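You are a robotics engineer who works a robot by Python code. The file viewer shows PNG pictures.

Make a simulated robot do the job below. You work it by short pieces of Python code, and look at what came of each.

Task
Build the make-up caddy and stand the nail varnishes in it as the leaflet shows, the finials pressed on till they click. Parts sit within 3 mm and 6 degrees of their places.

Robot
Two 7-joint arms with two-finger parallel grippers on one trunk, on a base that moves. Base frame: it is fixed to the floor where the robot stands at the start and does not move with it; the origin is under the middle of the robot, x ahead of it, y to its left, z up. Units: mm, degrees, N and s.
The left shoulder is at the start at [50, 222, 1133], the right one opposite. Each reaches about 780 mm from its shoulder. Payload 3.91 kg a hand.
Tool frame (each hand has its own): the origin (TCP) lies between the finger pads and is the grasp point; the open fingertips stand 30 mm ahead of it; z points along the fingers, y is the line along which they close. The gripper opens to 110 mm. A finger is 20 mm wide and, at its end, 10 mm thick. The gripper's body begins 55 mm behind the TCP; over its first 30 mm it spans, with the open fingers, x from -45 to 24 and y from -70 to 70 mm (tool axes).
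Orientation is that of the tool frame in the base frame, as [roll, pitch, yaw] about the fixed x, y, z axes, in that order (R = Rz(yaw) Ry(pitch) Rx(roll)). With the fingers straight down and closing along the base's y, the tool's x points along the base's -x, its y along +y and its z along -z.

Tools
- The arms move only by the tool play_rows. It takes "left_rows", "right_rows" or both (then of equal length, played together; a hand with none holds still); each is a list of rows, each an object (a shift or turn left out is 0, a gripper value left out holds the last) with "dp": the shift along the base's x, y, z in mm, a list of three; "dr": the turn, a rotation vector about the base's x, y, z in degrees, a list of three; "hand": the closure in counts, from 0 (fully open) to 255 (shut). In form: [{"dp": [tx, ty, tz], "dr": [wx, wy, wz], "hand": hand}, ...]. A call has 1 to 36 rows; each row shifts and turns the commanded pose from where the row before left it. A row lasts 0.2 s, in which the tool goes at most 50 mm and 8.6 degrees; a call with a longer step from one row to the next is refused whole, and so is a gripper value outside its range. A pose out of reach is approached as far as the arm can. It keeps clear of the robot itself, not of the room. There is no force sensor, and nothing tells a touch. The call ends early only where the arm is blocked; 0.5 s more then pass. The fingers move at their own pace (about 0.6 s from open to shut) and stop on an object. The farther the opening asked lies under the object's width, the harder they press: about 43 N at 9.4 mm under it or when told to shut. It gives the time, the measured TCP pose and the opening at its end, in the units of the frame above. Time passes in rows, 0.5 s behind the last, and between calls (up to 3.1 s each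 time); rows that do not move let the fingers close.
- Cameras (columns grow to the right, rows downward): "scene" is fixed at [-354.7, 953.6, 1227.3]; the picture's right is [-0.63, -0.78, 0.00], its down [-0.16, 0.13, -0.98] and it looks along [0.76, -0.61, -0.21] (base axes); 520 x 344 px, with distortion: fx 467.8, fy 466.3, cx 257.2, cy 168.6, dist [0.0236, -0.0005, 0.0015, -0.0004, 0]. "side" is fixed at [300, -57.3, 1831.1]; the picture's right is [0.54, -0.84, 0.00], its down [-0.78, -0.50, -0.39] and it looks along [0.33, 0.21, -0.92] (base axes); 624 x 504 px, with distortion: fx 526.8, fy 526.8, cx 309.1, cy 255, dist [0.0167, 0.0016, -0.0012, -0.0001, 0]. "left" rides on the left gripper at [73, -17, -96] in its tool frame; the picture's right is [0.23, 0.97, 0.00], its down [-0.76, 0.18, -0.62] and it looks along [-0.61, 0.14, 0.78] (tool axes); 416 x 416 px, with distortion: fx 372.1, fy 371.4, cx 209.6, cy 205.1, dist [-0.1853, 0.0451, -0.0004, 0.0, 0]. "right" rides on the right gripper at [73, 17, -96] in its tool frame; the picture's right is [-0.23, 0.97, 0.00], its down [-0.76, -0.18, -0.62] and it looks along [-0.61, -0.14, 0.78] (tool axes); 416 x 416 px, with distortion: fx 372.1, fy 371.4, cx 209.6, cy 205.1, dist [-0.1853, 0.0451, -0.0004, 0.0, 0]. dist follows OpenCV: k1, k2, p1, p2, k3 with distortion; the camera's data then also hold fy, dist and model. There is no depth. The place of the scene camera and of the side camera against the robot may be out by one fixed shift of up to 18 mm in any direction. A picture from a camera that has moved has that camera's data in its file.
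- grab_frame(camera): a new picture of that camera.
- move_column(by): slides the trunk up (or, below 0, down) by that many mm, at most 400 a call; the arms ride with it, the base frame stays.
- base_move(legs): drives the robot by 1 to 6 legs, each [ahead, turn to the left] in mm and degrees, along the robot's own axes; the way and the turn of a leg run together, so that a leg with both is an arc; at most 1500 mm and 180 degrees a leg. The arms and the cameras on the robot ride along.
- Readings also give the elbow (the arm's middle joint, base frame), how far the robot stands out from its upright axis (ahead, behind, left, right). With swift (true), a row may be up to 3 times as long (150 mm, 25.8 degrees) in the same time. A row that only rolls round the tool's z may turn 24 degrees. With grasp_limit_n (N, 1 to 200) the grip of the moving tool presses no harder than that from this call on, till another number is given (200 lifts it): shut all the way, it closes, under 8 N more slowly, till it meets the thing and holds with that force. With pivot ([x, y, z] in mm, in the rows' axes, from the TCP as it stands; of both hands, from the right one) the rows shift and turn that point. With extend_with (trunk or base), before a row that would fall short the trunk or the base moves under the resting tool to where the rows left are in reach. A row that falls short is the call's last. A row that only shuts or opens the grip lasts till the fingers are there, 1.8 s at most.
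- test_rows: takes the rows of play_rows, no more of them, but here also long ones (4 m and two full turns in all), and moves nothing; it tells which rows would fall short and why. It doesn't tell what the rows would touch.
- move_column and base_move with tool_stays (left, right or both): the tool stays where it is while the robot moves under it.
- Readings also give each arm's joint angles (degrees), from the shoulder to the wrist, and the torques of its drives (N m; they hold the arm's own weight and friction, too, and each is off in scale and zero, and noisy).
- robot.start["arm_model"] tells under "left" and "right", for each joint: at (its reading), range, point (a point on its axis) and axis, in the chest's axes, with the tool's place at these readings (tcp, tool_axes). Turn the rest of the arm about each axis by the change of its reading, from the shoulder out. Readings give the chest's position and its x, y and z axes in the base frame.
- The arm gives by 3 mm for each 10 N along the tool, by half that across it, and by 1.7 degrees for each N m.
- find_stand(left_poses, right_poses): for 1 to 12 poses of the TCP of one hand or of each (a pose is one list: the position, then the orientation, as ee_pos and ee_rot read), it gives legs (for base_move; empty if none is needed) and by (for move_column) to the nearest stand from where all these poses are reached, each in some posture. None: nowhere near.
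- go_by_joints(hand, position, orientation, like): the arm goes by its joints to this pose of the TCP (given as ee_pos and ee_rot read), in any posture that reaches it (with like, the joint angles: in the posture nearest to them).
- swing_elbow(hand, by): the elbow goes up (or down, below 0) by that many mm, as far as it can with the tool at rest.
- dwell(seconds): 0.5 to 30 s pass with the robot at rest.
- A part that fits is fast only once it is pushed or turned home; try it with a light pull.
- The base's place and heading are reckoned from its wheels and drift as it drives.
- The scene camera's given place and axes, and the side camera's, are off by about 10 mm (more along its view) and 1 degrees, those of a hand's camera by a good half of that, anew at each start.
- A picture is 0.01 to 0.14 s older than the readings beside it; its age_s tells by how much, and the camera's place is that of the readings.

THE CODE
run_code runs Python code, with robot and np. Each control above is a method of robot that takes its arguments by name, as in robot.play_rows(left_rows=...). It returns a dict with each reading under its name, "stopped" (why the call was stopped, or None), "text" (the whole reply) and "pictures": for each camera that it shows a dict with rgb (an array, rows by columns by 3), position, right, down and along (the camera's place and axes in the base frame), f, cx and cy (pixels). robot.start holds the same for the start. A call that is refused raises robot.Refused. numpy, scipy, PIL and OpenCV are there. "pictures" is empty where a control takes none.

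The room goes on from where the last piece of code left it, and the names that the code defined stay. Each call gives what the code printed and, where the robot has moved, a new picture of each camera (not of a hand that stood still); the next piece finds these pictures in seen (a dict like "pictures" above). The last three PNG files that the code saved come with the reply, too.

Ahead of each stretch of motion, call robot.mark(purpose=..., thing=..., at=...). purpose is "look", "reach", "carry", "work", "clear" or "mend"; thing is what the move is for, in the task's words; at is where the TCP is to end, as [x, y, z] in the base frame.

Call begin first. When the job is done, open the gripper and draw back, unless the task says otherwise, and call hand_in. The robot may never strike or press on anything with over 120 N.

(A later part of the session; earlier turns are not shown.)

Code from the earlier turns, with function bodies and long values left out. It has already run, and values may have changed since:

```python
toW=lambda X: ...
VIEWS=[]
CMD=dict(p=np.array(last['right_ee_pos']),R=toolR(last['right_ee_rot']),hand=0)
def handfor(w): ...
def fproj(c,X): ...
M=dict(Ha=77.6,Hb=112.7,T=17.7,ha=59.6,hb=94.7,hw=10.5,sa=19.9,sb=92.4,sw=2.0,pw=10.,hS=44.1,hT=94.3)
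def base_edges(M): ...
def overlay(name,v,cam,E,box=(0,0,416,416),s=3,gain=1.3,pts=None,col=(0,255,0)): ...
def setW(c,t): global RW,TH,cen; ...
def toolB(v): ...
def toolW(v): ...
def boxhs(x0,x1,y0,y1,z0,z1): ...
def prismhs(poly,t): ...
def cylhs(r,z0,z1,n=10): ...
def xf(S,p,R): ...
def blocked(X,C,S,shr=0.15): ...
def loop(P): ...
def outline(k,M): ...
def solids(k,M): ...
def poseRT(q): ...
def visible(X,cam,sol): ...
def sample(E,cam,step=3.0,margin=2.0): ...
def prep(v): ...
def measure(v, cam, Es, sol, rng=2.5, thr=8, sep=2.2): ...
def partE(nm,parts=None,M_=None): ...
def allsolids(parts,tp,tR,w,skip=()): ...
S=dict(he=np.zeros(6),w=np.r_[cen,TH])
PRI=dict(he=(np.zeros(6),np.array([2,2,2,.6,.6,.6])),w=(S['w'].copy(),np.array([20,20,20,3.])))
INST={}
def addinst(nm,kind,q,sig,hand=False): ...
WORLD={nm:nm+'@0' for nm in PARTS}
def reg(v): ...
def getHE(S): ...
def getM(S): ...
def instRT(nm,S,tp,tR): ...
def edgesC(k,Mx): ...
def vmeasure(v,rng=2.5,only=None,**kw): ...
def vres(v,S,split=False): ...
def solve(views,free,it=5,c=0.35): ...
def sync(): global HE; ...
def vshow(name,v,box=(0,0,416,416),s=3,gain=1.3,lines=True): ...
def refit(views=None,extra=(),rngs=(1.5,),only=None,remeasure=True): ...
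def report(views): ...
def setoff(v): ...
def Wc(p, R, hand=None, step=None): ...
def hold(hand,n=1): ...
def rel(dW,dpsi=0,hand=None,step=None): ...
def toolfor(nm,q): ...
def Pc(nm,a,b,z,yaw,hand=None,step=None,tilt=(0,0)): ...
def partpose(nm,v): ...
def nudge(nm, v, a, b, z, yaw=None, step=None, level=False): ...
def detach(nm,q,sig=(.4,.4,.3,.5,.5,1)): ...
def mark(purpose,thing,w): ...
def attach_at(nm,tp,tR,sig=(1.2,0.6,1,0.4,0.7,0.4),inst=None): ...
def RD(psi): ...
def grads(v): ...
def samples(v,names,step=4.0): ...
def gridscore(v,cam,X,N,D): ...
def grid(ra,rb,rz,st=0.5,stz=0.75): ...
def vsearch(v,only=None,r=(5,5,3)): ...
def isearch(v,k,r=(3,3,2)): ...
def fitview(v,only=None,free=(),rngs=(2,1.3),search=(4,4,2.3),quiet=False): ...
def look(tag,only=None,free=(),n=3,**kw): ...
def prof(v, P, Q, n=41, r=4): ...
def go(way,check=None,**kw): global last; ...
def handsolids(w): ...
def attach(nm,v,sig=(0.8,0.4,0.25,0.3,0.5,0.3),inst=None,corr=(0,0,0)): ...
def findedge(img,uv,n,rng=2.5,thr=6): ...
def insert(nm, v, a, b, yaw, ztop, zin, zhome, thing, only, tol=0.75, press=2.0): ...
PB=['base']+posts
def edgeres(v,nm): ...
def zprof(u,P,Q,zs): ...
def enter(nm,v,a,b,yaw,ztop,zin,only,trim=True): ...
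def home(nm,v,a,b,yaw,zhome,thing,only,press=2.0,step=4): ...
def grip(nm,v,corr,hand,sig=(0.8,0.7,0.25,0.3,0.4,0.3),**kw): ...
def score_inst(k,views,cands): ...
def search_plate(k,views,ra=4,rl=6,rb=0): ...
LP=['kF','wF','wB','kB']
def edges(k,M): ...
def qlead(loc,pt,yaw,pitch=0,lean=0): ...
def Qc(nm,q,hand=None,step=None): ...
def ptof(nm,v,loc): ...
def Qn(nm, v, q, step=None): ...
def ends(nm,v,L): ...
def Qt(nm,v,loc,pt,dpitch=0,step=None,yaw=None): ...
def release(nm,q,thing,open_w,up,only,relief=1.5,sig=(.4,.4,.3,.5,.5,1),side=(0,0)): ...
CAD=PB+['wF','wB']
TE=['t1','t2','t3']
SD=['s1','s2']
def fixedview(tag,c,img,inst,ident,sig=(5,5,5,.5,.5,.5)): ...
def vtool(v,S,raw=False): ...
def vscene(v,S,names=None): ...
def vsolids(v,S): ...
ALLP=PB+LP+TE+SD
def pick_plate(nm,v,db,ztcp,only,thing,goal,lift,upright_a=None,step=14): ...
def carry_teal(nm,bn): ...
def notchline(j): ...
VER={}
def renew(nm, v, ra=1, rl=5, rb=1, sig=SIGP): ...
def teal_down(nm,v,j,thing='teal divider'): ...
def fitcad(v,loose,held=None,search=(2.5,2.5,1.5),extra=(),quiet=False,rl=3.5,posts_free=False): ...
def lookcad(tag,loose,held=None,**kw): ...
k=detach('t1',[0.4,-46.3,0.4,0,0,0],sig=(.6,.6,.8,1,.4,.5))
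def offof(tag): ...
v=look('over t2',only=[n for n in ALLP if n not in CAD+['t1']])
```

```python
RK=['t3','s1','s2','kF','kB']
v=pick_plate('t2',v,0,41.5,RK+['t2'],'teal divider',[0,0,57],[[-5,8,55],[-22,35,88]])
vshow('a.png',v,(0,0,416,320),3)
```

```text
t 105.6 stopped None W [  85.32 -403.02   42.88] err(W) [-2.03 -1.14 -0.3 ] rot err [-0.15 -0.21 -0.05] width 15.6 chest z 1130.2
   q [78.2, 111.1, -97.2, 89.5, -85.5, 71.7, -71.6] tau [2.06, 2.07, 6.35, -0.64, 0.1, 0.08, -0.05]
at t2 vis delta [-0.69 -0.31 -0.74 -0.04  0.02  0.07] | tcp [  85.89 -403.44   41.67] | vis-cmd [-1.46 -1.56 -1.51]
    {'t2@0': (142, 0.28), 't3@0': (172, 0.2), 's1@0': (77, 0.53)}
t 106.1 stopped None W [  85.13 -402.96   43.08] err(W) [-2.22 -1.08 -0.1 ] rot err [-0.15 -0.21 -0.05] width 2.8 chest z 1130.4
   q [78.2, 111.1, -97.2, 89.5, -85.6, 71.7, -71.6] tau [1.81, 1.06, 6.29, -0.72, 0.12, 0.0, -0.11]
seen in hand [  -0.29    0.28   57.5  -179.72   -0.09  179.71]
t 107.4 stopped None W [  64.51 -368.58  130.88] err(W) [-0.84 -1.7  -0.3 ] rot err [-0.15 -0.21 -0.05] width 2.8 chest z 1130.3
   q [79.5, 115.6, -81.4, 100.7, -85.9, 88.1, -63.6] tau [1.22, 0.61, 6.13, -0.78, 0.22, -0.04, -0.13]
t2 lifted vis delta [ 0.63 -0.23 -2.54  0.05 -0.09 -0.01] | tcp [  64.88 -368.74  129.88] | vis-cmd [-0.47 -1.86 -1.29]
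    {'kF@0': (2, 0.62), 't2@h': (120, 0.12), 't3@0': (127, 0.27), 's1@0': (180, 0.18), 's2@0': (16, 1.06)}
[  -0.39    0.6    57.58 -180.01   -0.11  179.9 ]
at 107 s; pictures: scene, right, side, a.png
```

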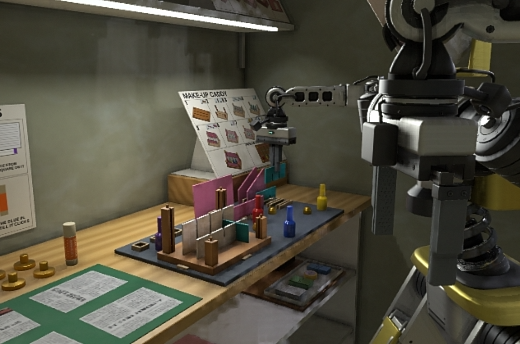

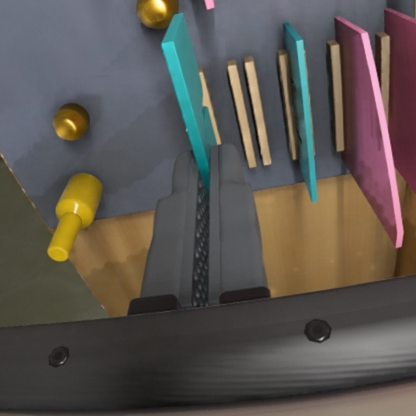

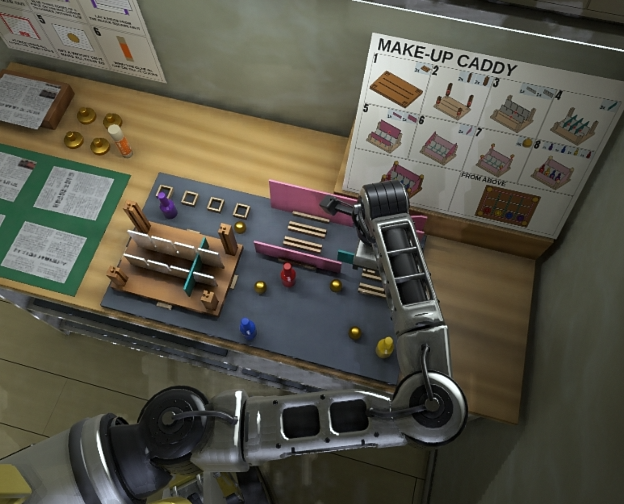

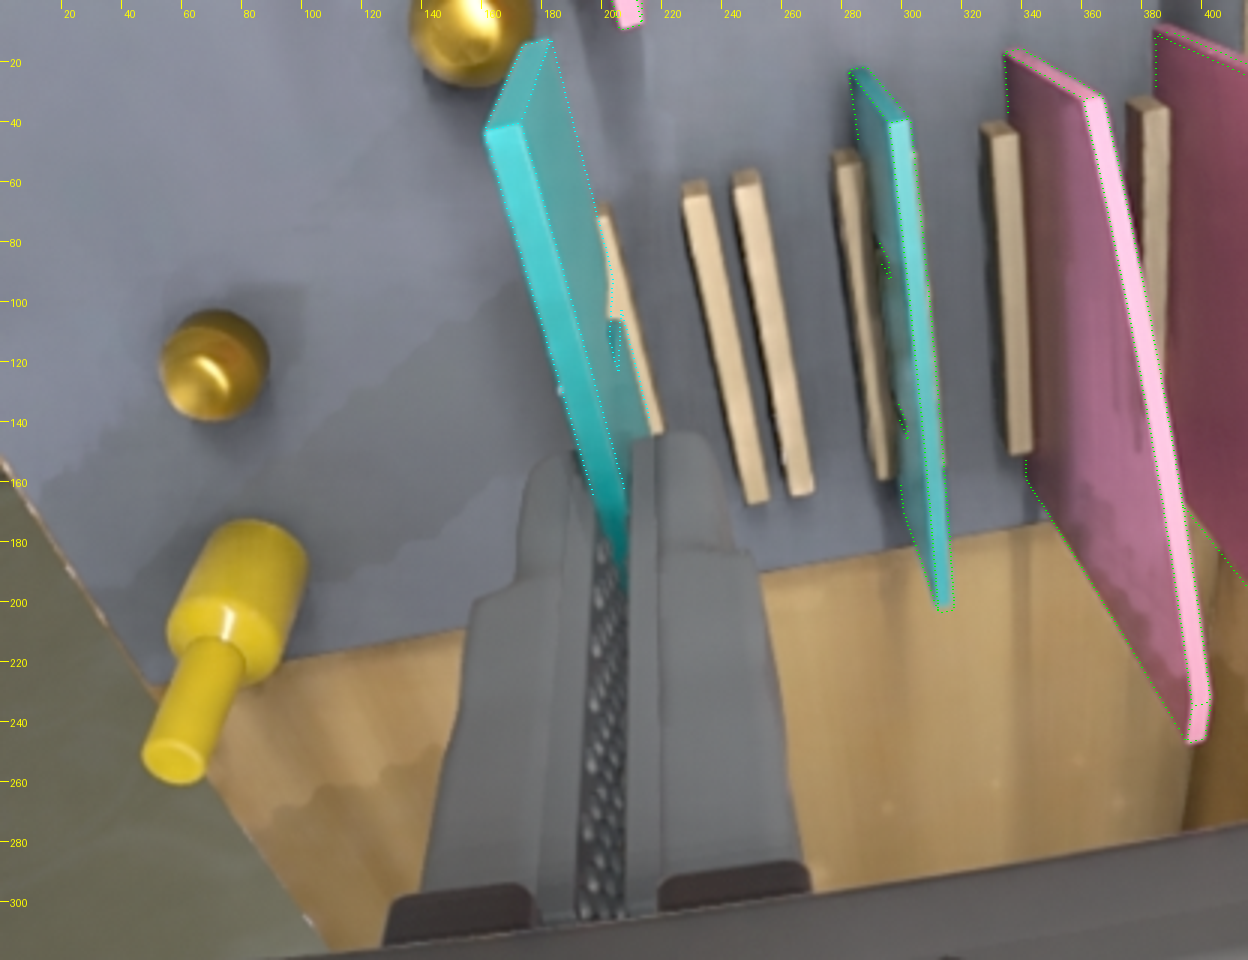

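```python
offof('t1 hover'); print(notchline(0))
def carry_teal(nm,bn,loose):
    go([Pc(nm,10,-290,78,-62,step=45),Pc(nm,-22,-165,82,-12,step=45),Pc(nm,-20,-80,82,0,step=40),Pc(nm,-4,bn-10,80,0,step=42),Pc(nm,0,bn,75,0,step=20)])
    v=lookcad(nm+' hover',loose,nm,extra=[]); ends(nm,v,M['tL']); return v
v=carry_teal('t2',0.6,['wF','wB'])
vshow('a.png',v,(0,0,416,320),3); print(notchline(0))
```

```text
[[-19.91   0.7   21.82]
 [ 20.2    0.69  21.84]]
t 111.1 stopped None W [ -1.74   0.44 131.28] err(W) [-1.74 -0.17 -1.18] rot err [-0.07 -0.09 -0.22] width 2.8 chest z 1130.8
   q [82.0, 61.7, -77.5, 112.3, -91.4, 96.7, -89.0] tau [10.12, 0.24, 6.48, 0.07, 0.04, -0.08, -0.11]
t2 hover vis delta [-0.92  0.17  0.66 -0.02  0.01  0.06] | tcp [ -1.54  -0.62 131.09] | vis-cmd [-1.54 -1.22 -1.38]
    {'base@0': (263, 0.22), 'p2@s': (170, 0.17), 'p3@s': (52, 0.14), 'p4@s': (207, 0.22), 'wF@s4': (193, 0.1), 'wB@s5': (221, 0.09), 't1@s': (116, 0.36), 't2@h': (116, 0.26)}
    {'wF': [-20.11, 0.67, -10.55, -0.5, 0.01, -90.11], 'wB': [20.24, 0.59, -10.51, 0.01, 0.0, -90.13]}
t2 hover near [-58.29  -0.28  73.67] far [56.16 -0.3  73.35] lean,pitch,yaw [-0.03  0.16 -0.01]
[[-19.83   0.66  21.82]
 [ 20.24   0.59  21.86]]
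at 111 s; pictures: scene, right, side, a.png
```

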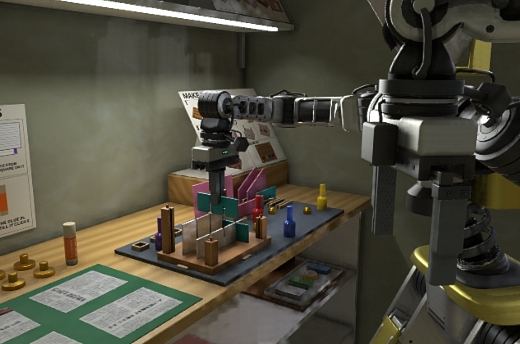

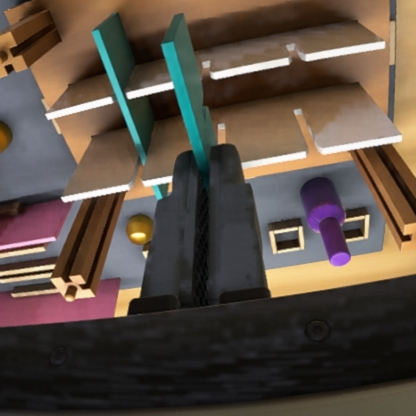

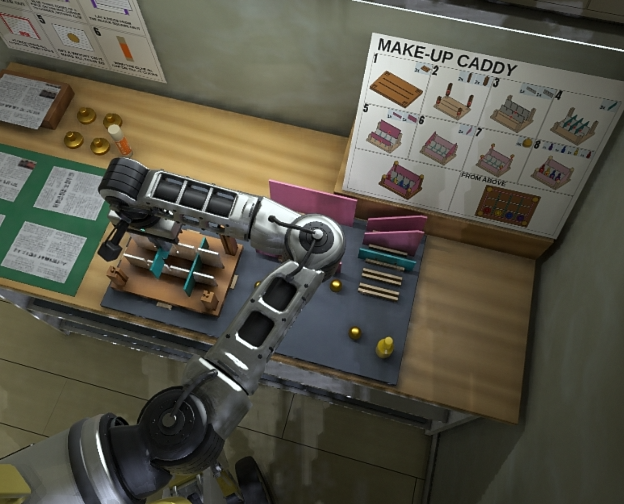

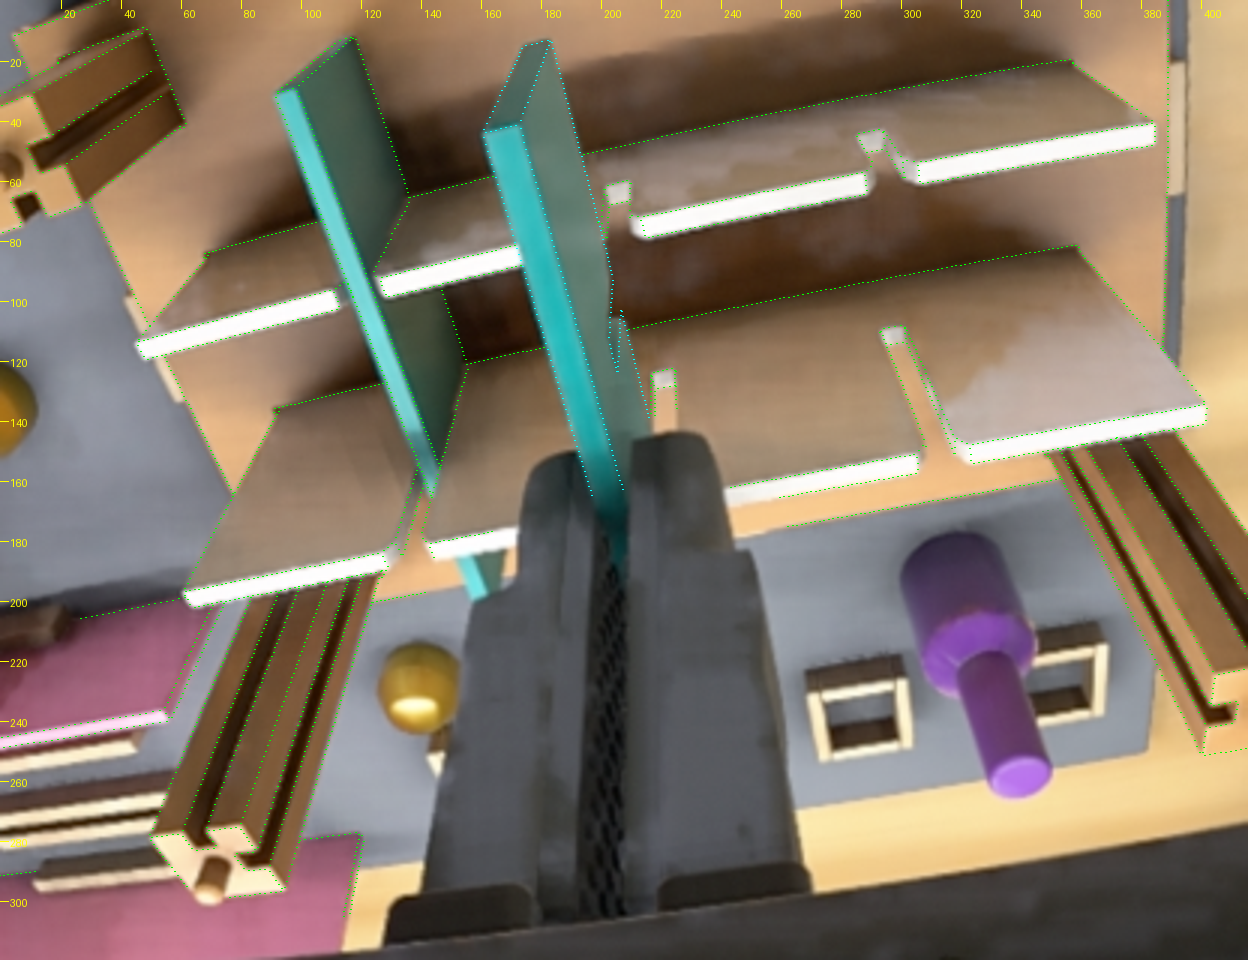

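```python
go([Qn('t2',v,[0.2,0.9,62,0,0,0],step=6),Qn('t2',v,[0.2,1.0,24,0,0,0],step=10)])
v=lookcad('t2 mid',['wF','wB'],'t2'); ends('t2',v,M['tL']); print(notchline(0))
```

```text
t 112.7 stopped None W [ 0.51  1.47 81.08] err(W) [-0.59 -0.39 -1.87] rot err [-0.1   0.08 -0.24] width 2.8 chest z 1130.8
   q [76.2, 61.4, -80.2, 111.4, -96.9, 90.5, -89.8] tau [10.3, 0.78, 6.55, 0.57, 0.11, -0.1, -0.07]
t2 mid vis delta [-0.56 -0.38  0.39 -0.09 -0.01  0.1 ] | tcp [ 0.3   0.93 80.96] | vis-cmd [-0.79 -0.93 -1.99]
    {'base@0': (200, 0.35), 'p2@s': (60, 0.12), 'p3@s': (7, 0.12), 'p4@s': (110, 0.17), 'wF@s5': (257, 0.21), 'wB@s6': (255, 0.13), 't1@s': (146, 0.3), 't2@h': (109, 0.22)}
    {'wF': [-20.08, 0.83, -10.59, -0.59, 0.01, -90.15], 'wB': [20.26, 0.71, -10.56, -0.08, 0.0, -90.16]}
t2 mid near [-56.49   1.26  23.58] far [57.96  1.11 23.23] lean,pitch,yaw [-0.14  0.18 -0.08]
[[-19.74   0.82  21.78]
 [ 20.31   0.71  21.81]]
at 113 s; pictures: scene, right, side
```

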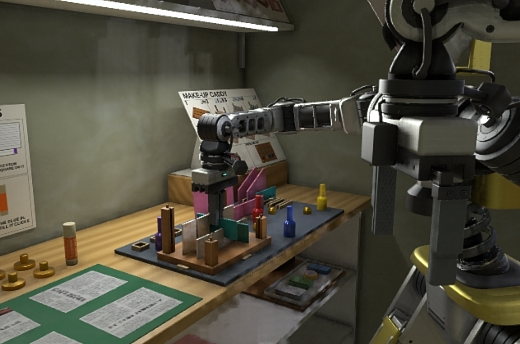

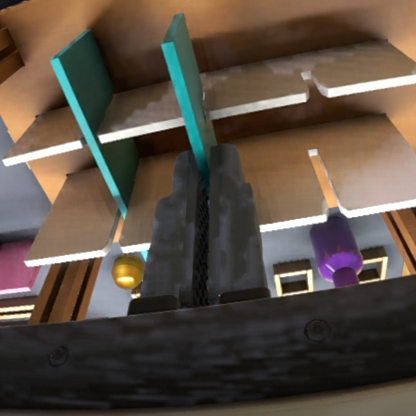

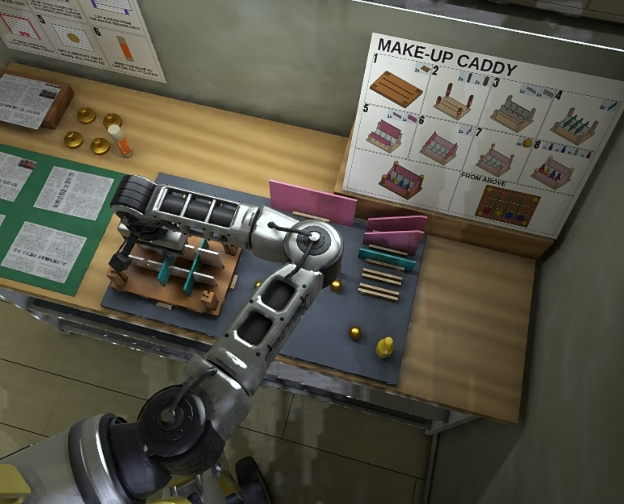

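```python
def teal_fin(nm,v,j):
    N=notchline(j); c=N.mean(0); q=partpose(nm,v)
    a=q[0]+0.6*(0.2-q[0]); b=q[1]+0.6*(c[1]-q[1])
    go([Qn(nm,v,[a,b,16.5,q[3],q[4],q[5]],step=2.6)])
    v=lookcad(nm+' in',['wF','wB'],nm); q=ends(nm,v,M['tL'])
    if q[2]>18.2: print('NOT IN'); return v,False
    setoff(v); mark('work','teal divider',toolfor(nm,[0,c[1],0,0,0,0])[0])
    go([Qn(nm,v,[q[0]*0.4,q[1]+0.5*(c[1]-q[1]),-1.6,q[3],q[4],q[5]],step=4.6)])
    v=lookcad(nm+' home',['wF','wB'],nm); q=ends(nm,v,M['tL']); return v,q[2]<1.4
v,ok=teal_fin('t2',v,0); print(ok)
vshow('a.png',v,(0,0,416,320),3)
```

```text
t 113.6 stopped None W [ 0.6   1.75 75.08] err(W) [-0.17  0.14 -0.97] rot err [ 0.    0.08 -0.24] width 2.8 chest z 1130.8
   q [75.6, 61.4, -80.5, 111.3, -97.5, 89.7, -89.8] tau [10.02, 0.15, 6.2, 0.5, 0.1, -0.05, -0.1]
t2 in vis delta [-0.62 -0.68  0.04 -0.    0.02  0.03] | tcp [ 0.18  0.9  74.9 ] | vis-cmd [-0.6  -0.71 -1.15]
    {'base@0': (199, 0.26), 'p2@s': (48, 0.1), 'p3@s': (5, 0.22), 'p4@s': (96, 0.19), 'wF@s6': (255, 0.2), 'wB@s7': (266, 0.12), 't1@s': (151, 0.25), 't2@h': (106, 0.21)}
    {'wF': [-19.98, 0.78, -10.65, -0.42, -0.01, -90.12], 'wB': [20.37, 0.66, -10.63, 0.1, -0.02, -90.11]}
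t2 in near [-56.52   1.23  17.42] far [57.93  1.06 17.28] lean,pitch,yaw [-0.12  0.07 -0.08]
t 115.0 stopped None W [-0.64  0.27 57.98] err(W) [-0.99 -1.15  0.88] rot err [ 0.3   0.08 -0.04] width 2.8 chest z 1130.9
   q [73.6, 61.4, -81.3, 111.2, -99.5, 87.5, -89.9] tau [7.27, 1.08, 3.98, 1.25, 0.35, -0.04, -0.12]
t2 home vis delta [-0.19 -1.52 -0.14 -0.14 -0.04 -0.08] | tcp [-0.89  0.36 58.77] | vis-cmd [-1.24 -1.07  1.67]
    {'base@0': (201, 0.15), 'p2@s': (12, 0.45), 'p3@s': (1, 1.56), 'p4@s': (32, 0.55), 'wF@s7': (249, 0.24), 'wB@s8': (277, 0.14), 't1@s': (130, 0.47), 't2@h': (103, 0.32)}
    {'wF': [-20.0, 0.78, -10.7, 1.64, -0.0, -90.04], 'wB': [20.39, 0.71, -10.69, 2.13, -0.02, -90.07]}
t2 home near [-57.38   0.62   1.08] far [57.07  0.78  1.32] lean,pitch,yaw [-0.09 -0.12  0.08]
True
at 115 s; pictures: scene, right, side, a.png
```

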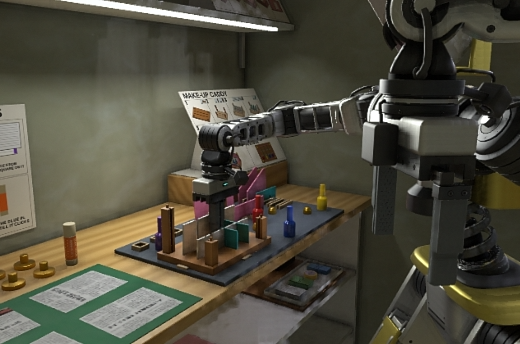

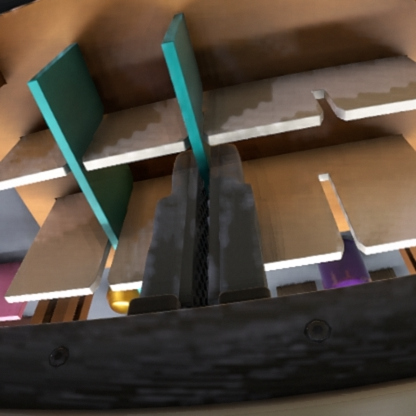

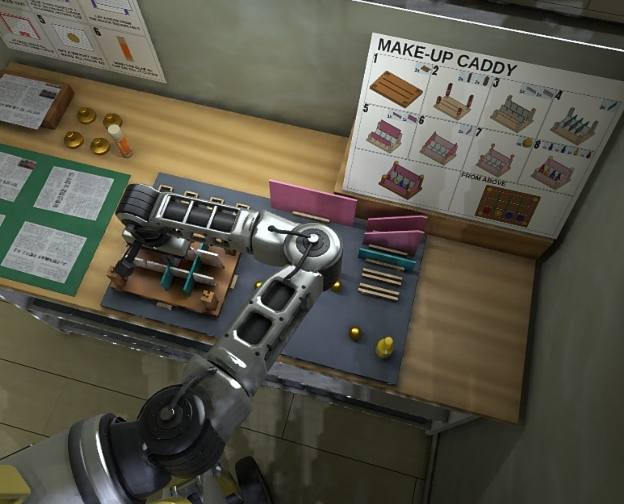

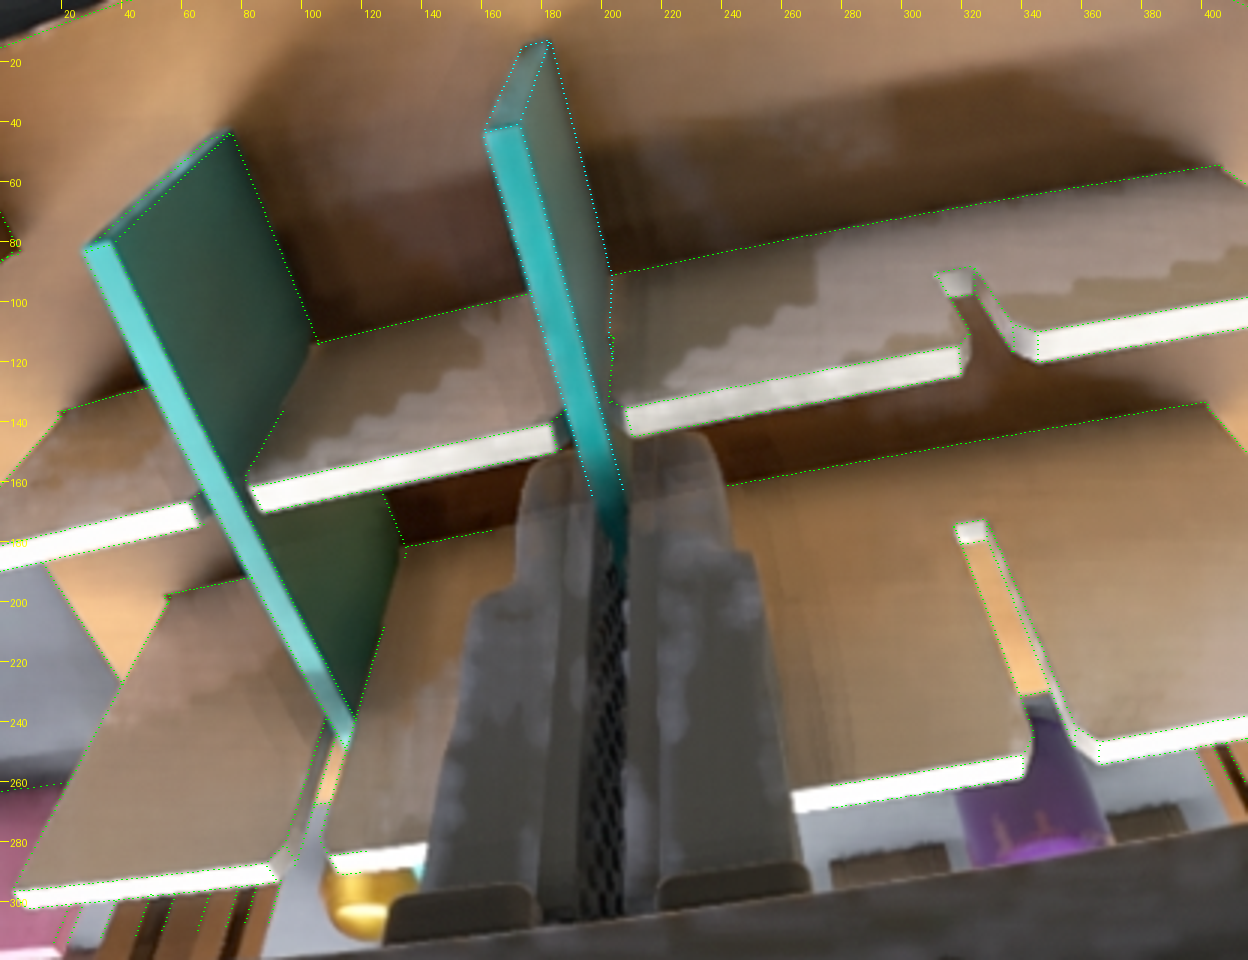

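```python
mark('clear','teal divider',toW(CMD['p'])+[0,0,58])
go([rel([0.5,0,2]),rel([0.5,0,2],hand=handfor(16)),rel([1,0,58],step=28)])
k=detach('t2',[0,0.7,0.3,0,0,0],sig=(.8,.6,.8,1,.4,.5))
def renew_teal(nm,v):
    old=WORLD[nm]; VER[nm]=VER.get(nm,0)+1; k='%s@s%d'%(nm,VER[nm]); addinst(k,INST[old]['kind'],S[old].copy(),(.8,.5,.3,1,.3,.4)); WORLD[nm]=k; v['inst'][nm]=k; return k
v=lookcad('t2 left',['wF','wB'],'t2'); k1=renew_teal('t1',v)
fitview(v,CAD+['t1','t2'],free=[k,k1,WORLD['wF'],WORLD['wB']],search=None); print(S[k],S[k1])
vshow('a.png',v,(0,0,416,320),3)
```

```text
t 116.8 stopped None W [  1.03  -0.72 116.28] err(W) [-0.32 -2.14  1.18] rot err [0.1  0.08 0.16] width 15.5 chest z 1132.6
   q [80.0, 62.0, -78.4, 112.2, -93.4, 94.4, -90.0] tau [10.85, -0.41, 6.36, -0.35, 0.17, 0.04, -0.14]
t2 left vis delta [-0.62 -0.69 -0.26 -0.    0.01 -0.05] | tcp [  0.51  -0.84 115.74] | vis-cmd [-0.84 -2.26  0.64]
    {'base@0': (282, 0.2), 'p2@s': (166, 0.19), 'p3@s': (40, 0.11), 'p4@s': (227, 0.2), 'wF@s8': (218, 0.11), 'wB@s9': (233, 0.1), 't1@s': (115, 0.44), 't2@s': (105, 0.24)}
    {'wF': [-19.98, 0.58, -10.71, 1.92, 0.0, -90.1], 'wB': [20.34, 0.5, -10.7, 2.3, 0.0, -90.11]}
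t2 left vis delta [-0.64 -0.93 -0.05  0.04  0.03  0.03] | tcp [  0.49  -1.08 115.94] | vis-cmd [-0.86 -2.5   0.84]
    {'base@0': (281, 0.15), 'p2@s': (165, 0.15), 'p3@s': (39, 0.1), 'p4@s': (225, 0.18), 'wF@s8': (221, 0.1), 'wB@s9': (233, 0.11), 't1@s1': (112, 0.26), 't2@s': (104, 0.22)}
[ 0.01  0.35  0.19  0.08 -0.    0.26] [  1.08 -46.19   0.26   0.56   0.04  -0.08]
at 117 s; pictures: scene, right, side, a.png
```

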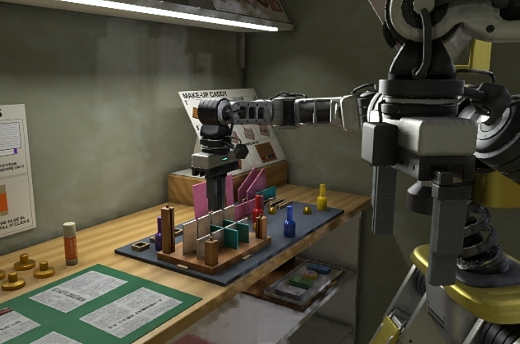

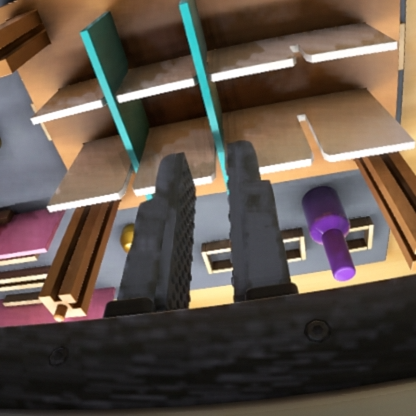

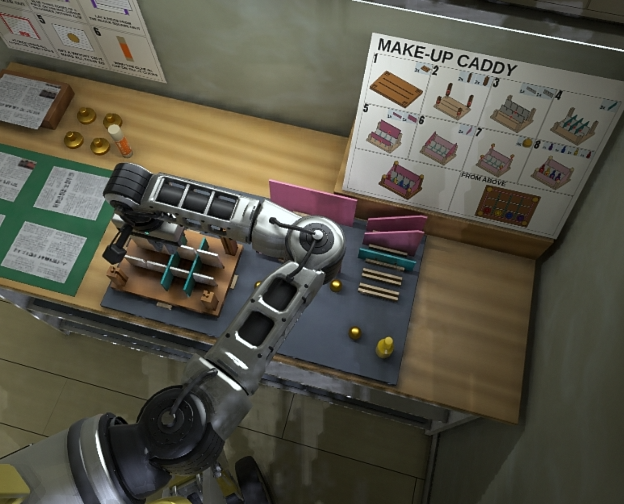

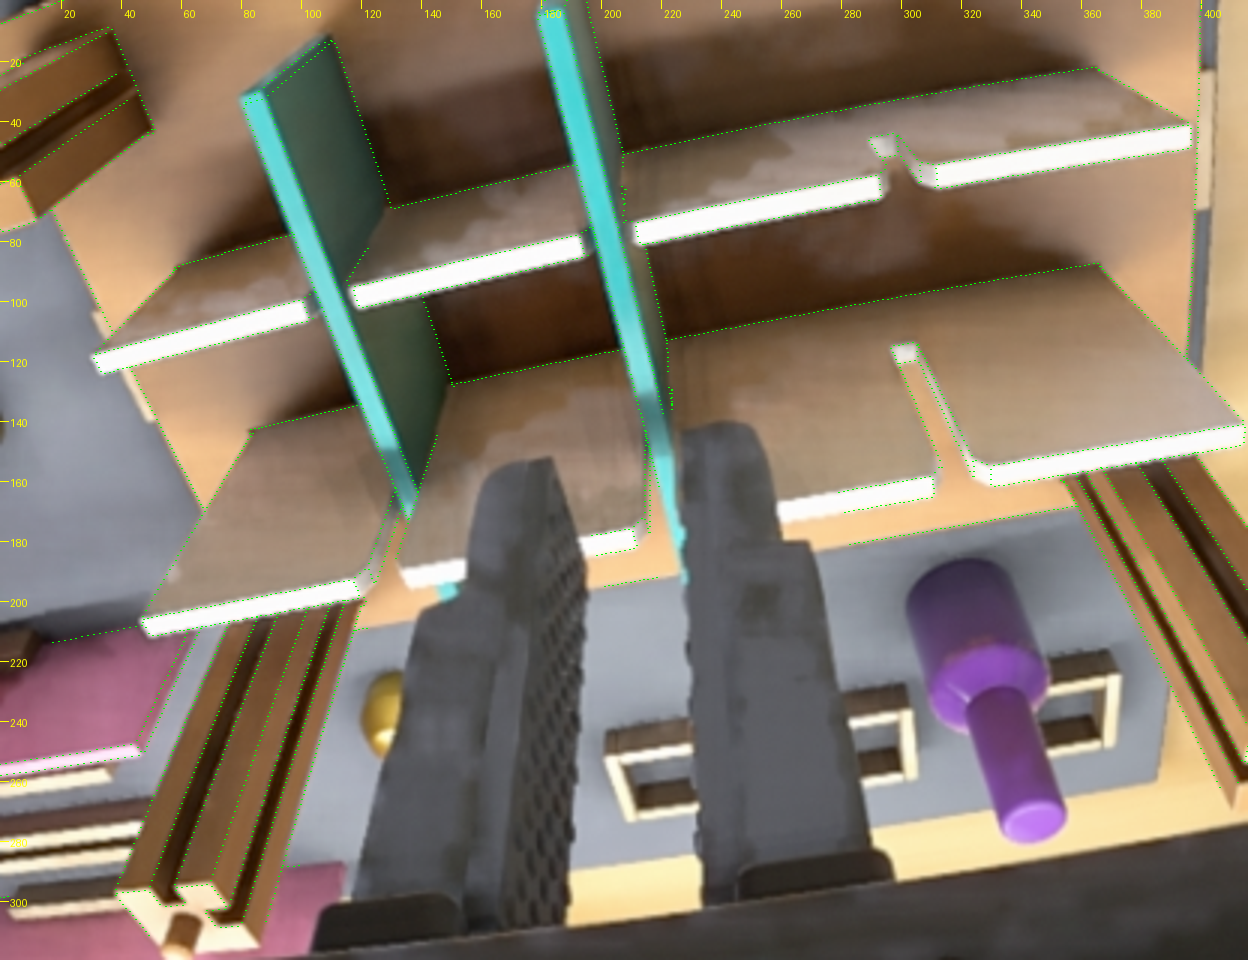

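```python
im1=vshow(None,v,(70,0,130,60),10); im2=vshow(None,v,(70,0,130,60),10,lines=False)
from PIL import Image
def side(ims,name):
    W=sum(i.width for i in ims); H=max(i.height for i in ims); o=Image.new('RGB',(W,H)); x=0
    for i in ims: o.paste(i,(x,0)); x+=i.width
    o.save(name)
side([im1,im2],'a.png')
c=np.array([[a,0,0,0,0,0] for a in np.arange(-3,1.1,.25)]); sc,n=score_inst(k1,[v],c); print(np.c_[c[:,0]+S[k1][0],sc].round(3))
```

```text
[[-1.92  0.77]
 [-1.67  0.78]
 [-1.42  0.79]
 [-1.17  0.79]
 [-0.92  0.8 ]
 [-0.67  0.8 ]
 [-0.42  0.8 ]
 [-0.17  0.8 ]
 [ 0.08  0.8 ]
 [ 0.33  0.8 ]
 [ 0.58  0.79]
 [ 0.83  0.78]
 [ 1.08  0.77]
 [ 1.33  0.76]
 [ 1.58  0.75]
 [ 1.83  0.74]
 [ 2.08  0.73]]
at 117 s; pictures: a.png
```

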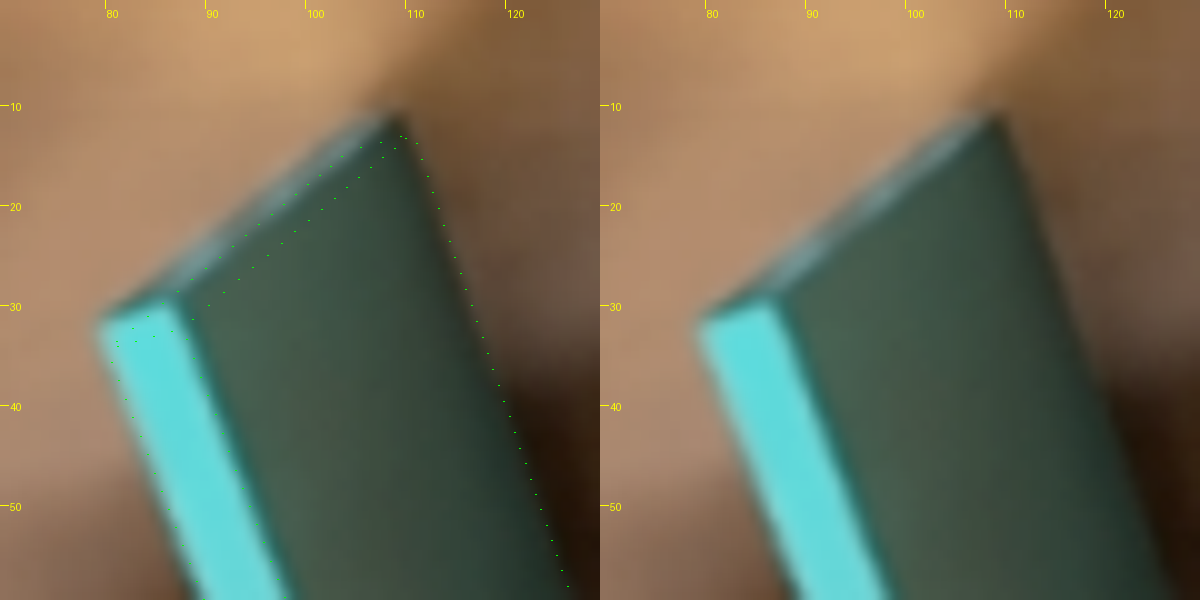

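```python
def renew_teal(nm,v):
    old=WORLD[nm]; VER[nm]=VER.get(nm,0)+1; k='%s@s%d'%(nm,VER[nm]); addinst(k,INST[old]['kind'],S[old].copy(),(.8,.5,.3,1,.3,.4)); WORLD[nm]=k; v['inst'][nm]=k
    c=np.array([[a,b,0,l,0,0] for a in np.arange(-2,2.1,.25) for b in (-.5,0,.5) for l in (-1,-.5,0,.5,1)]); sc,n=score_inst(k,[v],c); S[k]+=c[(sc-0.001*(c**2).sum(1)).argmax()]; PRI[k][0][:]=S[k]; return k
k1=renew_teal('t1',v); k2=renew_teal('t2',v)
fitview(v,CAD+['t1','t2'],free=[k2,k1,WORLD['wF'],WORLD['wB']],search=None,rngs=(1.3,)); print(S[k1],S[k2])
offof('over t2')
mark('reach','teal divider',[119,-403.7,41.5])
go([Wc([4,-150,120],-18,step=47),Wc([92,-345,108],-80,step=45),Wc([117.5,-400,78],-90,step=35),Wc([118.6,-403,66],-90,step=14)])
v=look('over t3',only=['t3','s1','s2','kF','kB'])
vshow('a.png',v,(0,0,416,320),3)
```

```text
t2 left vis delta [-0.64 -0.94 -0.05  0.05  0.03  0.04] | tcp [  0.49  -1.09 115.95] | vis-cmd [-0.86 -2.51  0.85]
    {'base@0': (281, 0.14), 'p2@s': (165, 0.16), 'p3@s': (39, 0.1), 'p4@s': (225, 0.18), 'wF@s8': (219, 0.1), 'wB@s9': (233, 0.11), 't1@s2': (125, 0.24), 't2@s1': (102, 0.23)}
[ -0.29 -46.26   0.22   0.54   0.03  -0.11] [ 0.35  0.3   0.16  0.   -0.03  0.3 ]
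t 120.2 stopped None W [ 119.   -403.39   66.98] err(W) [-1.18 -2.34 -0.7 ] rot err [ 0.05 -0.01  0.05] width 15.5 chest z 1132.2
   q [73.9, 105.7, -89.6, 80.9, -83.0, 75.9, -74.8] tau [2.38, 3.34, 6.44, -1.13, 0.01, -0.08, -0.07]
over t3 vis delta [ 0.5   0.42 -0.84  0.02 -0.06 -0.02] | tcp [ 119.22 -402.35   65.19] | vis-cmd [-0.96 -1.3  -2.48]
    {'t3@0': (121, 0.27), 's1@0': (209, 0.33), 's2@0': (180, 0.12)}
at 120 s; pictures: scene, right, side, a.png
```

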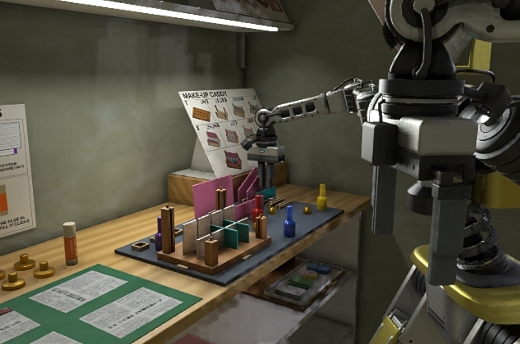

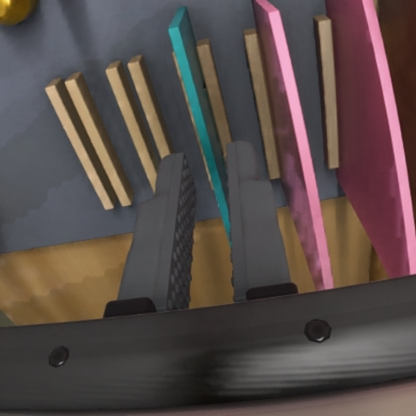

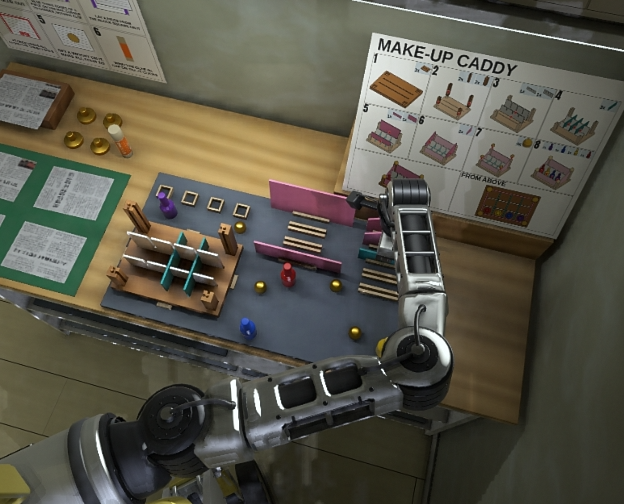

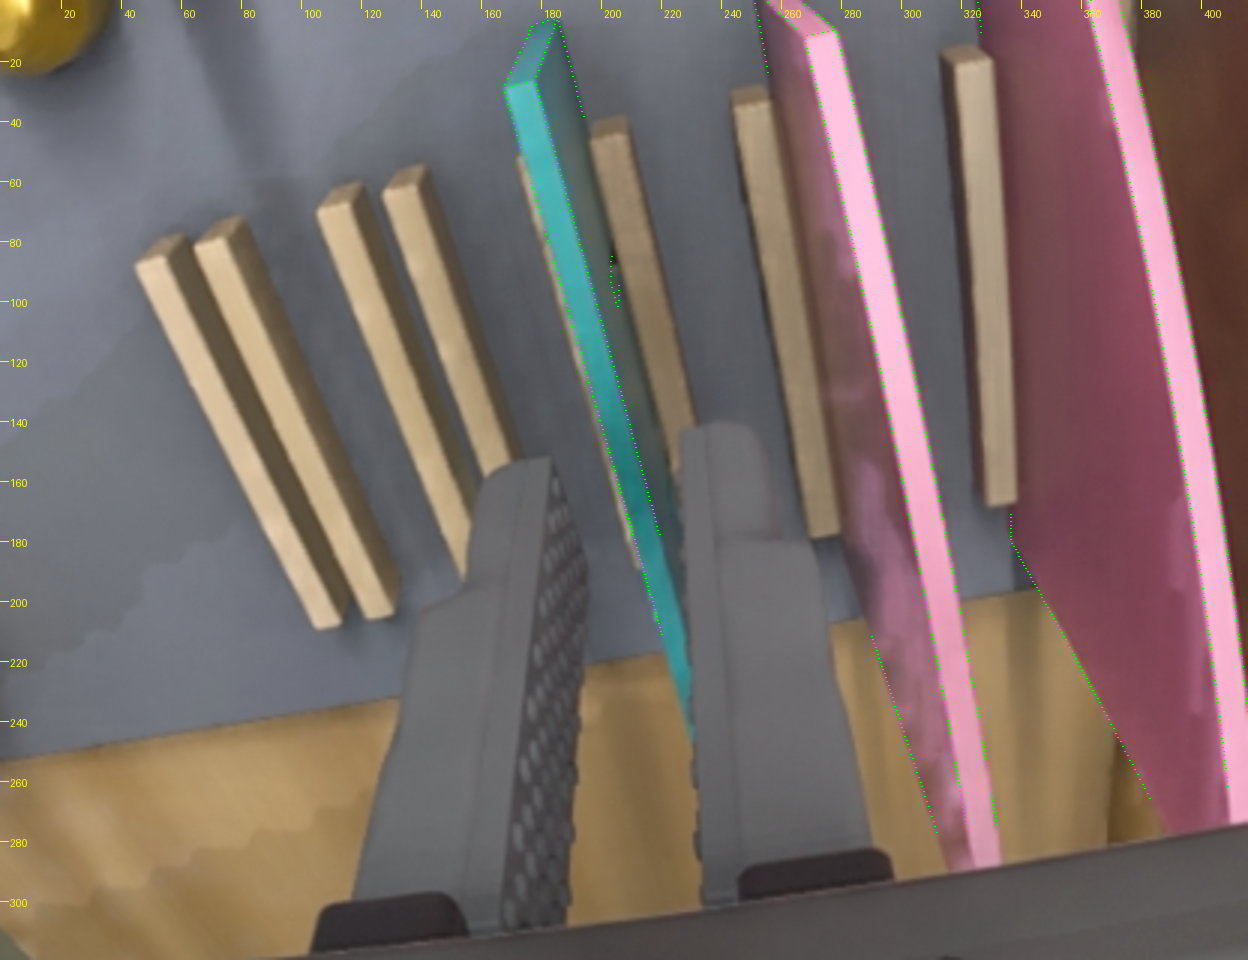

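```python
v=pick_plate('t3',v,0,41.5,['t3','s1','s2','kF','kB'],'teal divider',[0,47.5,57],[[-7,8,55],[-32,35,88]])
vshow('a.png',v,(0,0,416,320),3)
```

```text
t 121.1 stopped None W [ 119.25 -402.63   41.98] err(W) [-0.44 -0.27 -2.  ] rot err [-0.08 -0.04  0.22] width 15.5 chest z 1130.4
   q [74.5, 104.7, -94.0, 80.4, -83.1, 71.9, -75.1] tau [2.58, 2.82, 6.19, -0.84, 0.09, 0.0, -0.03]
at t3 vis delta [ 0.91 -0.92 -1.58  0.02 -0.06 -0.03] | tcp [ 119.39 -402.57   41.2 ] | vis-cmd [-0.31 -0.21 -2.78]
    {'t3@0': (141, 0.33), 's1@0': (191, 0.25), 's2@0': (72, 0.19)}
t 121.7 stopped None W [ 116.88 -402.78   43.28] err(W) [-2.1  -0.42 -0.7 ] rot err [-0.08 -0.14  0.22] width 2.6 chest z 1130.4
   q [74.4, 104.8, -93.9, 80.7, -83.1, 71.9, -75.0] tau [3.17, 2.01, 6.29, -1.26, 0.16, -0.01, -0.13]
seen in hand [  -0.7     0.25   57.04  179.64   -0.39 -179.91]
t 123.1 stopped None W [  83.94 -366.42  129.48] err(W) [-3.04  0.93 -2.5 ] rot err [-0.08 -0.14  0.22] width 2.6 chest z 1130.4
   q [75.0, 112.2, -78.8, 96.2, -85.1, 86.7, -65.2] tau [2.36, 1.63, 6.28, -0.99, 0.27, -0.05, -0.16]
t3 lifted vis delta [ 0.14 -0.08 -1.33  0.02 -0.01 -0.06] | tcp [  84.14 -366.56  128.68] | vis-cmd [-2.84  0.8  -3.3 ]
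    {'kF@0': (11, 0.22), 't3@h': (117, 0.16), 's1@0': (182, 0.22), 's2@0': (113, 0.24)}
[  -0.79    0.63   57.04  180.11   -0.41 -179.96]
at 123 s; pictures: scene, right, side, a.png
```

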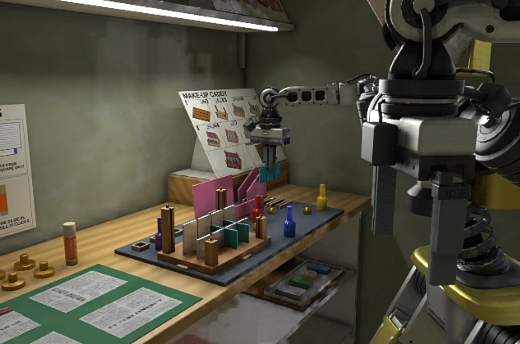

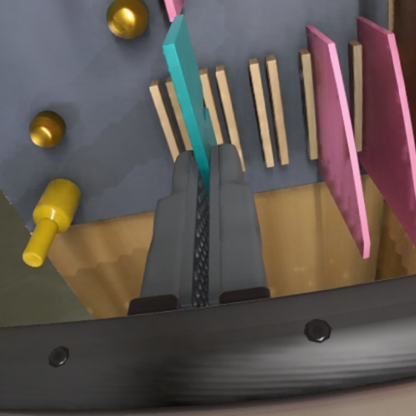

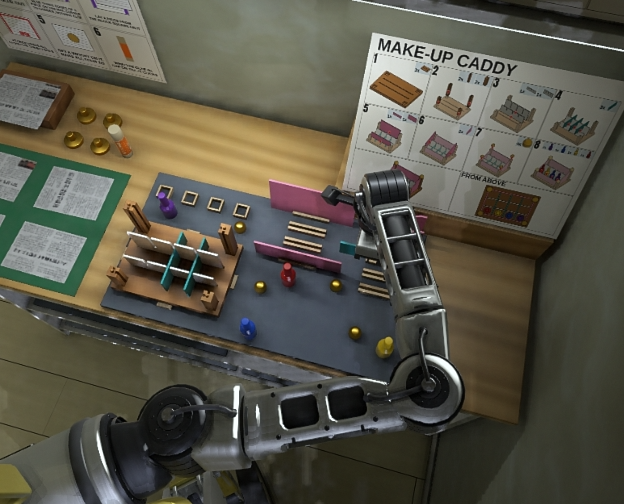

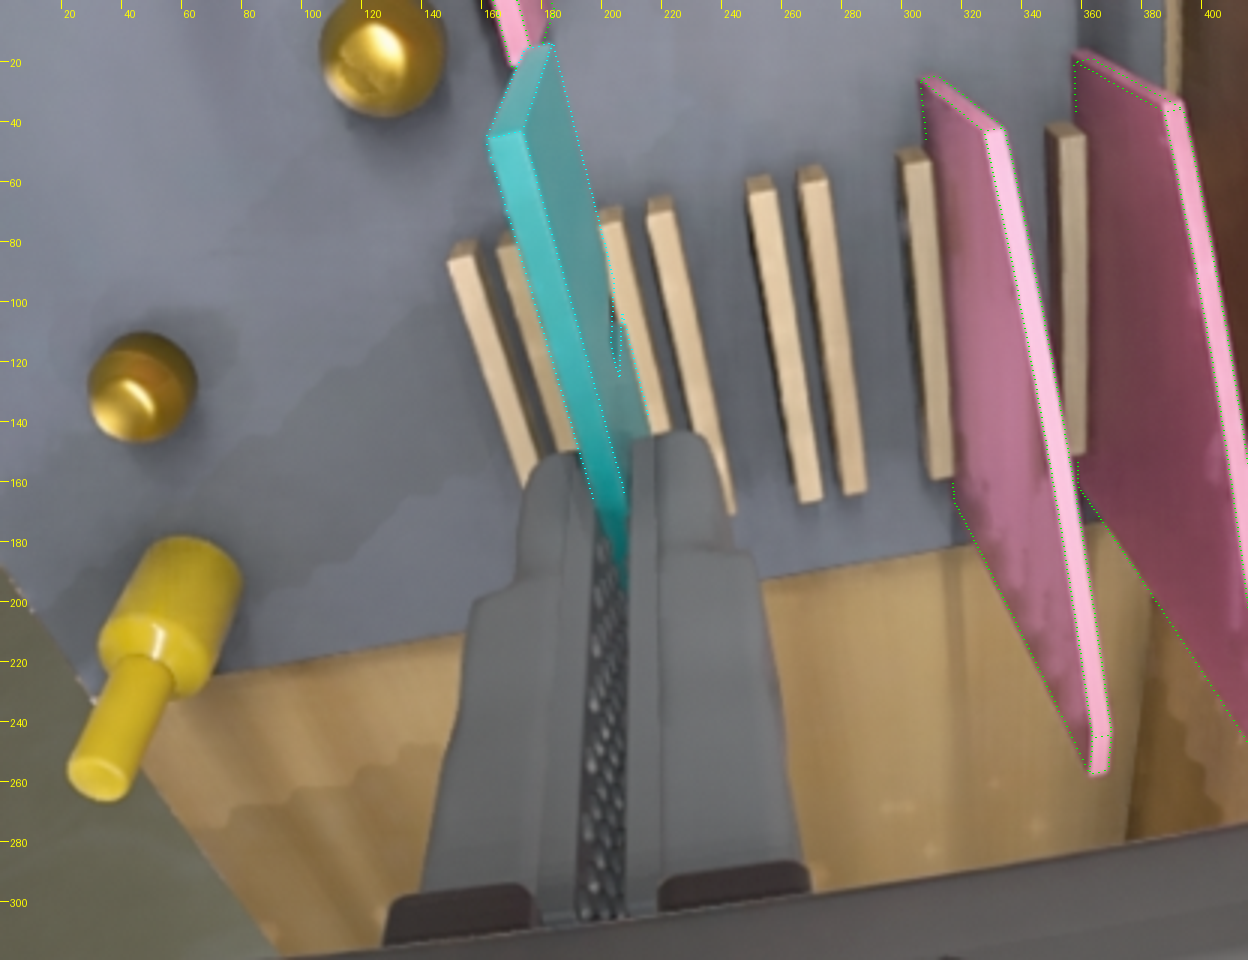

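```python
offof('t2 hover'); print(notchline(1))
v=carry_teal('t3',47.6,['wF','wB']); print(notchline(1))
c=notchline(1).mean(0)
go([Qn('t3',v,[c[0]*0.6,c[1],62,0,0,0],step=6),Qn('t3',v,[c[0]*0.6,c[1],24.2,0,0,0],step=10)])
v=lookcad('t3 mid',['wF','wB'],'t3'); ends('t3',v,M['tL']); print(notchline(1))
vshow('a.png',v,(0,0,416,320),3)
```

```text
[[-21.05  47.57  21.66]
 [ 19.08  47.53  21.69]]
t 127.0 stopped None W [ -1.25  49.07 133.78] err(W) [-1.59  0.78  0.37] rot err [0.2  0.04 0.11] width 2.6 chest z 1129.9
   q [82.5, 52.0, -76.8, 105.2, -93.0, 98.1, -87.3] tau [11.11, -0.03, 6.73, 0.38, 0.06, -0.11, -0.1]
t3 hover vis delta [-1.03 -0.61 -1.19  0.08  0.02  0.05] | tcp [ -0.94  48.78 133.32] | vis-cmd [-1.28  0.49 -0.08]
    {'base@0': (199, 0.23), 'p2@s': (108, 0.17), 'p4@s': (159, 0.17), 'wF@s9': (150, 0.12), 'wB@s10': (193, 0.13), 't1@s2': (119, 0.2), 't2@s1': (117, 0.27), 't3@h': (113, 0.33)}
    {'wF': [-20.1, 0.42, -10.69, 1.59, 0.01, -90.09], 'wB': [20.27, 0.43, -10.64, 2.08, 0.03, -90.11]}
t3 hover near [-56.86  49.09  76.28] far [57.59 49.73 76.2 ] lean,pitch,yaw [0.17 0.04 0.32]
[[-20.92  47.56  21.68]
 [ 19.18  47.56  21.73]]
t 128.8 stopped None W [-1.69 45.   80.88] err(W) [-1.1  -1.63 -0.49] rot err [ 0.47 -0.02  0.03] width 2.6 chest z 1129.8
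   q [76.6, 52.8, -79.4, 105.7, -98.2, 91.9, -87.3] tau [11.31, 0.23, 6.3, 0.81, 0.05, -0.1, -0.1]
t3 mid vis delta [-0.9  -0.77 -0.98  0.11  0.05 -0.01] | tcp [-1.61 45.87 80.02] | vis-cmd [-1.03 -0.75 -1.35]
    {'base@0': (171, 0.29), 'p1@s': (31, 0.2), 'p2@s': (66, 0.12), 'p4@s': (55, 0.19), 'wF@s10': (194, 0.26), 'wB@s11': (164, 0.14), 't1@s2': (68, 0.76), 't2@s1': (120, 0.59), 't3@h': (110, 0.33)}
    {'wF': [-20.16, 0.45, -10.76, 0.84, 0.03, -90.26], 'wB': [20.31, -0.45, -10.73, 2.43, 0.05, -90.17]}
t3 mid near [-57.56  46.85  22.97] far [56.89 46.42 22.89] lean,pitch,yaw [ 0.33  0.04 -0.22]
[[-20.42  47.58  21.63]
 [ 19.08  46.67  21.65]]
at 129 s; pictures: scene, right, side, a.png
```

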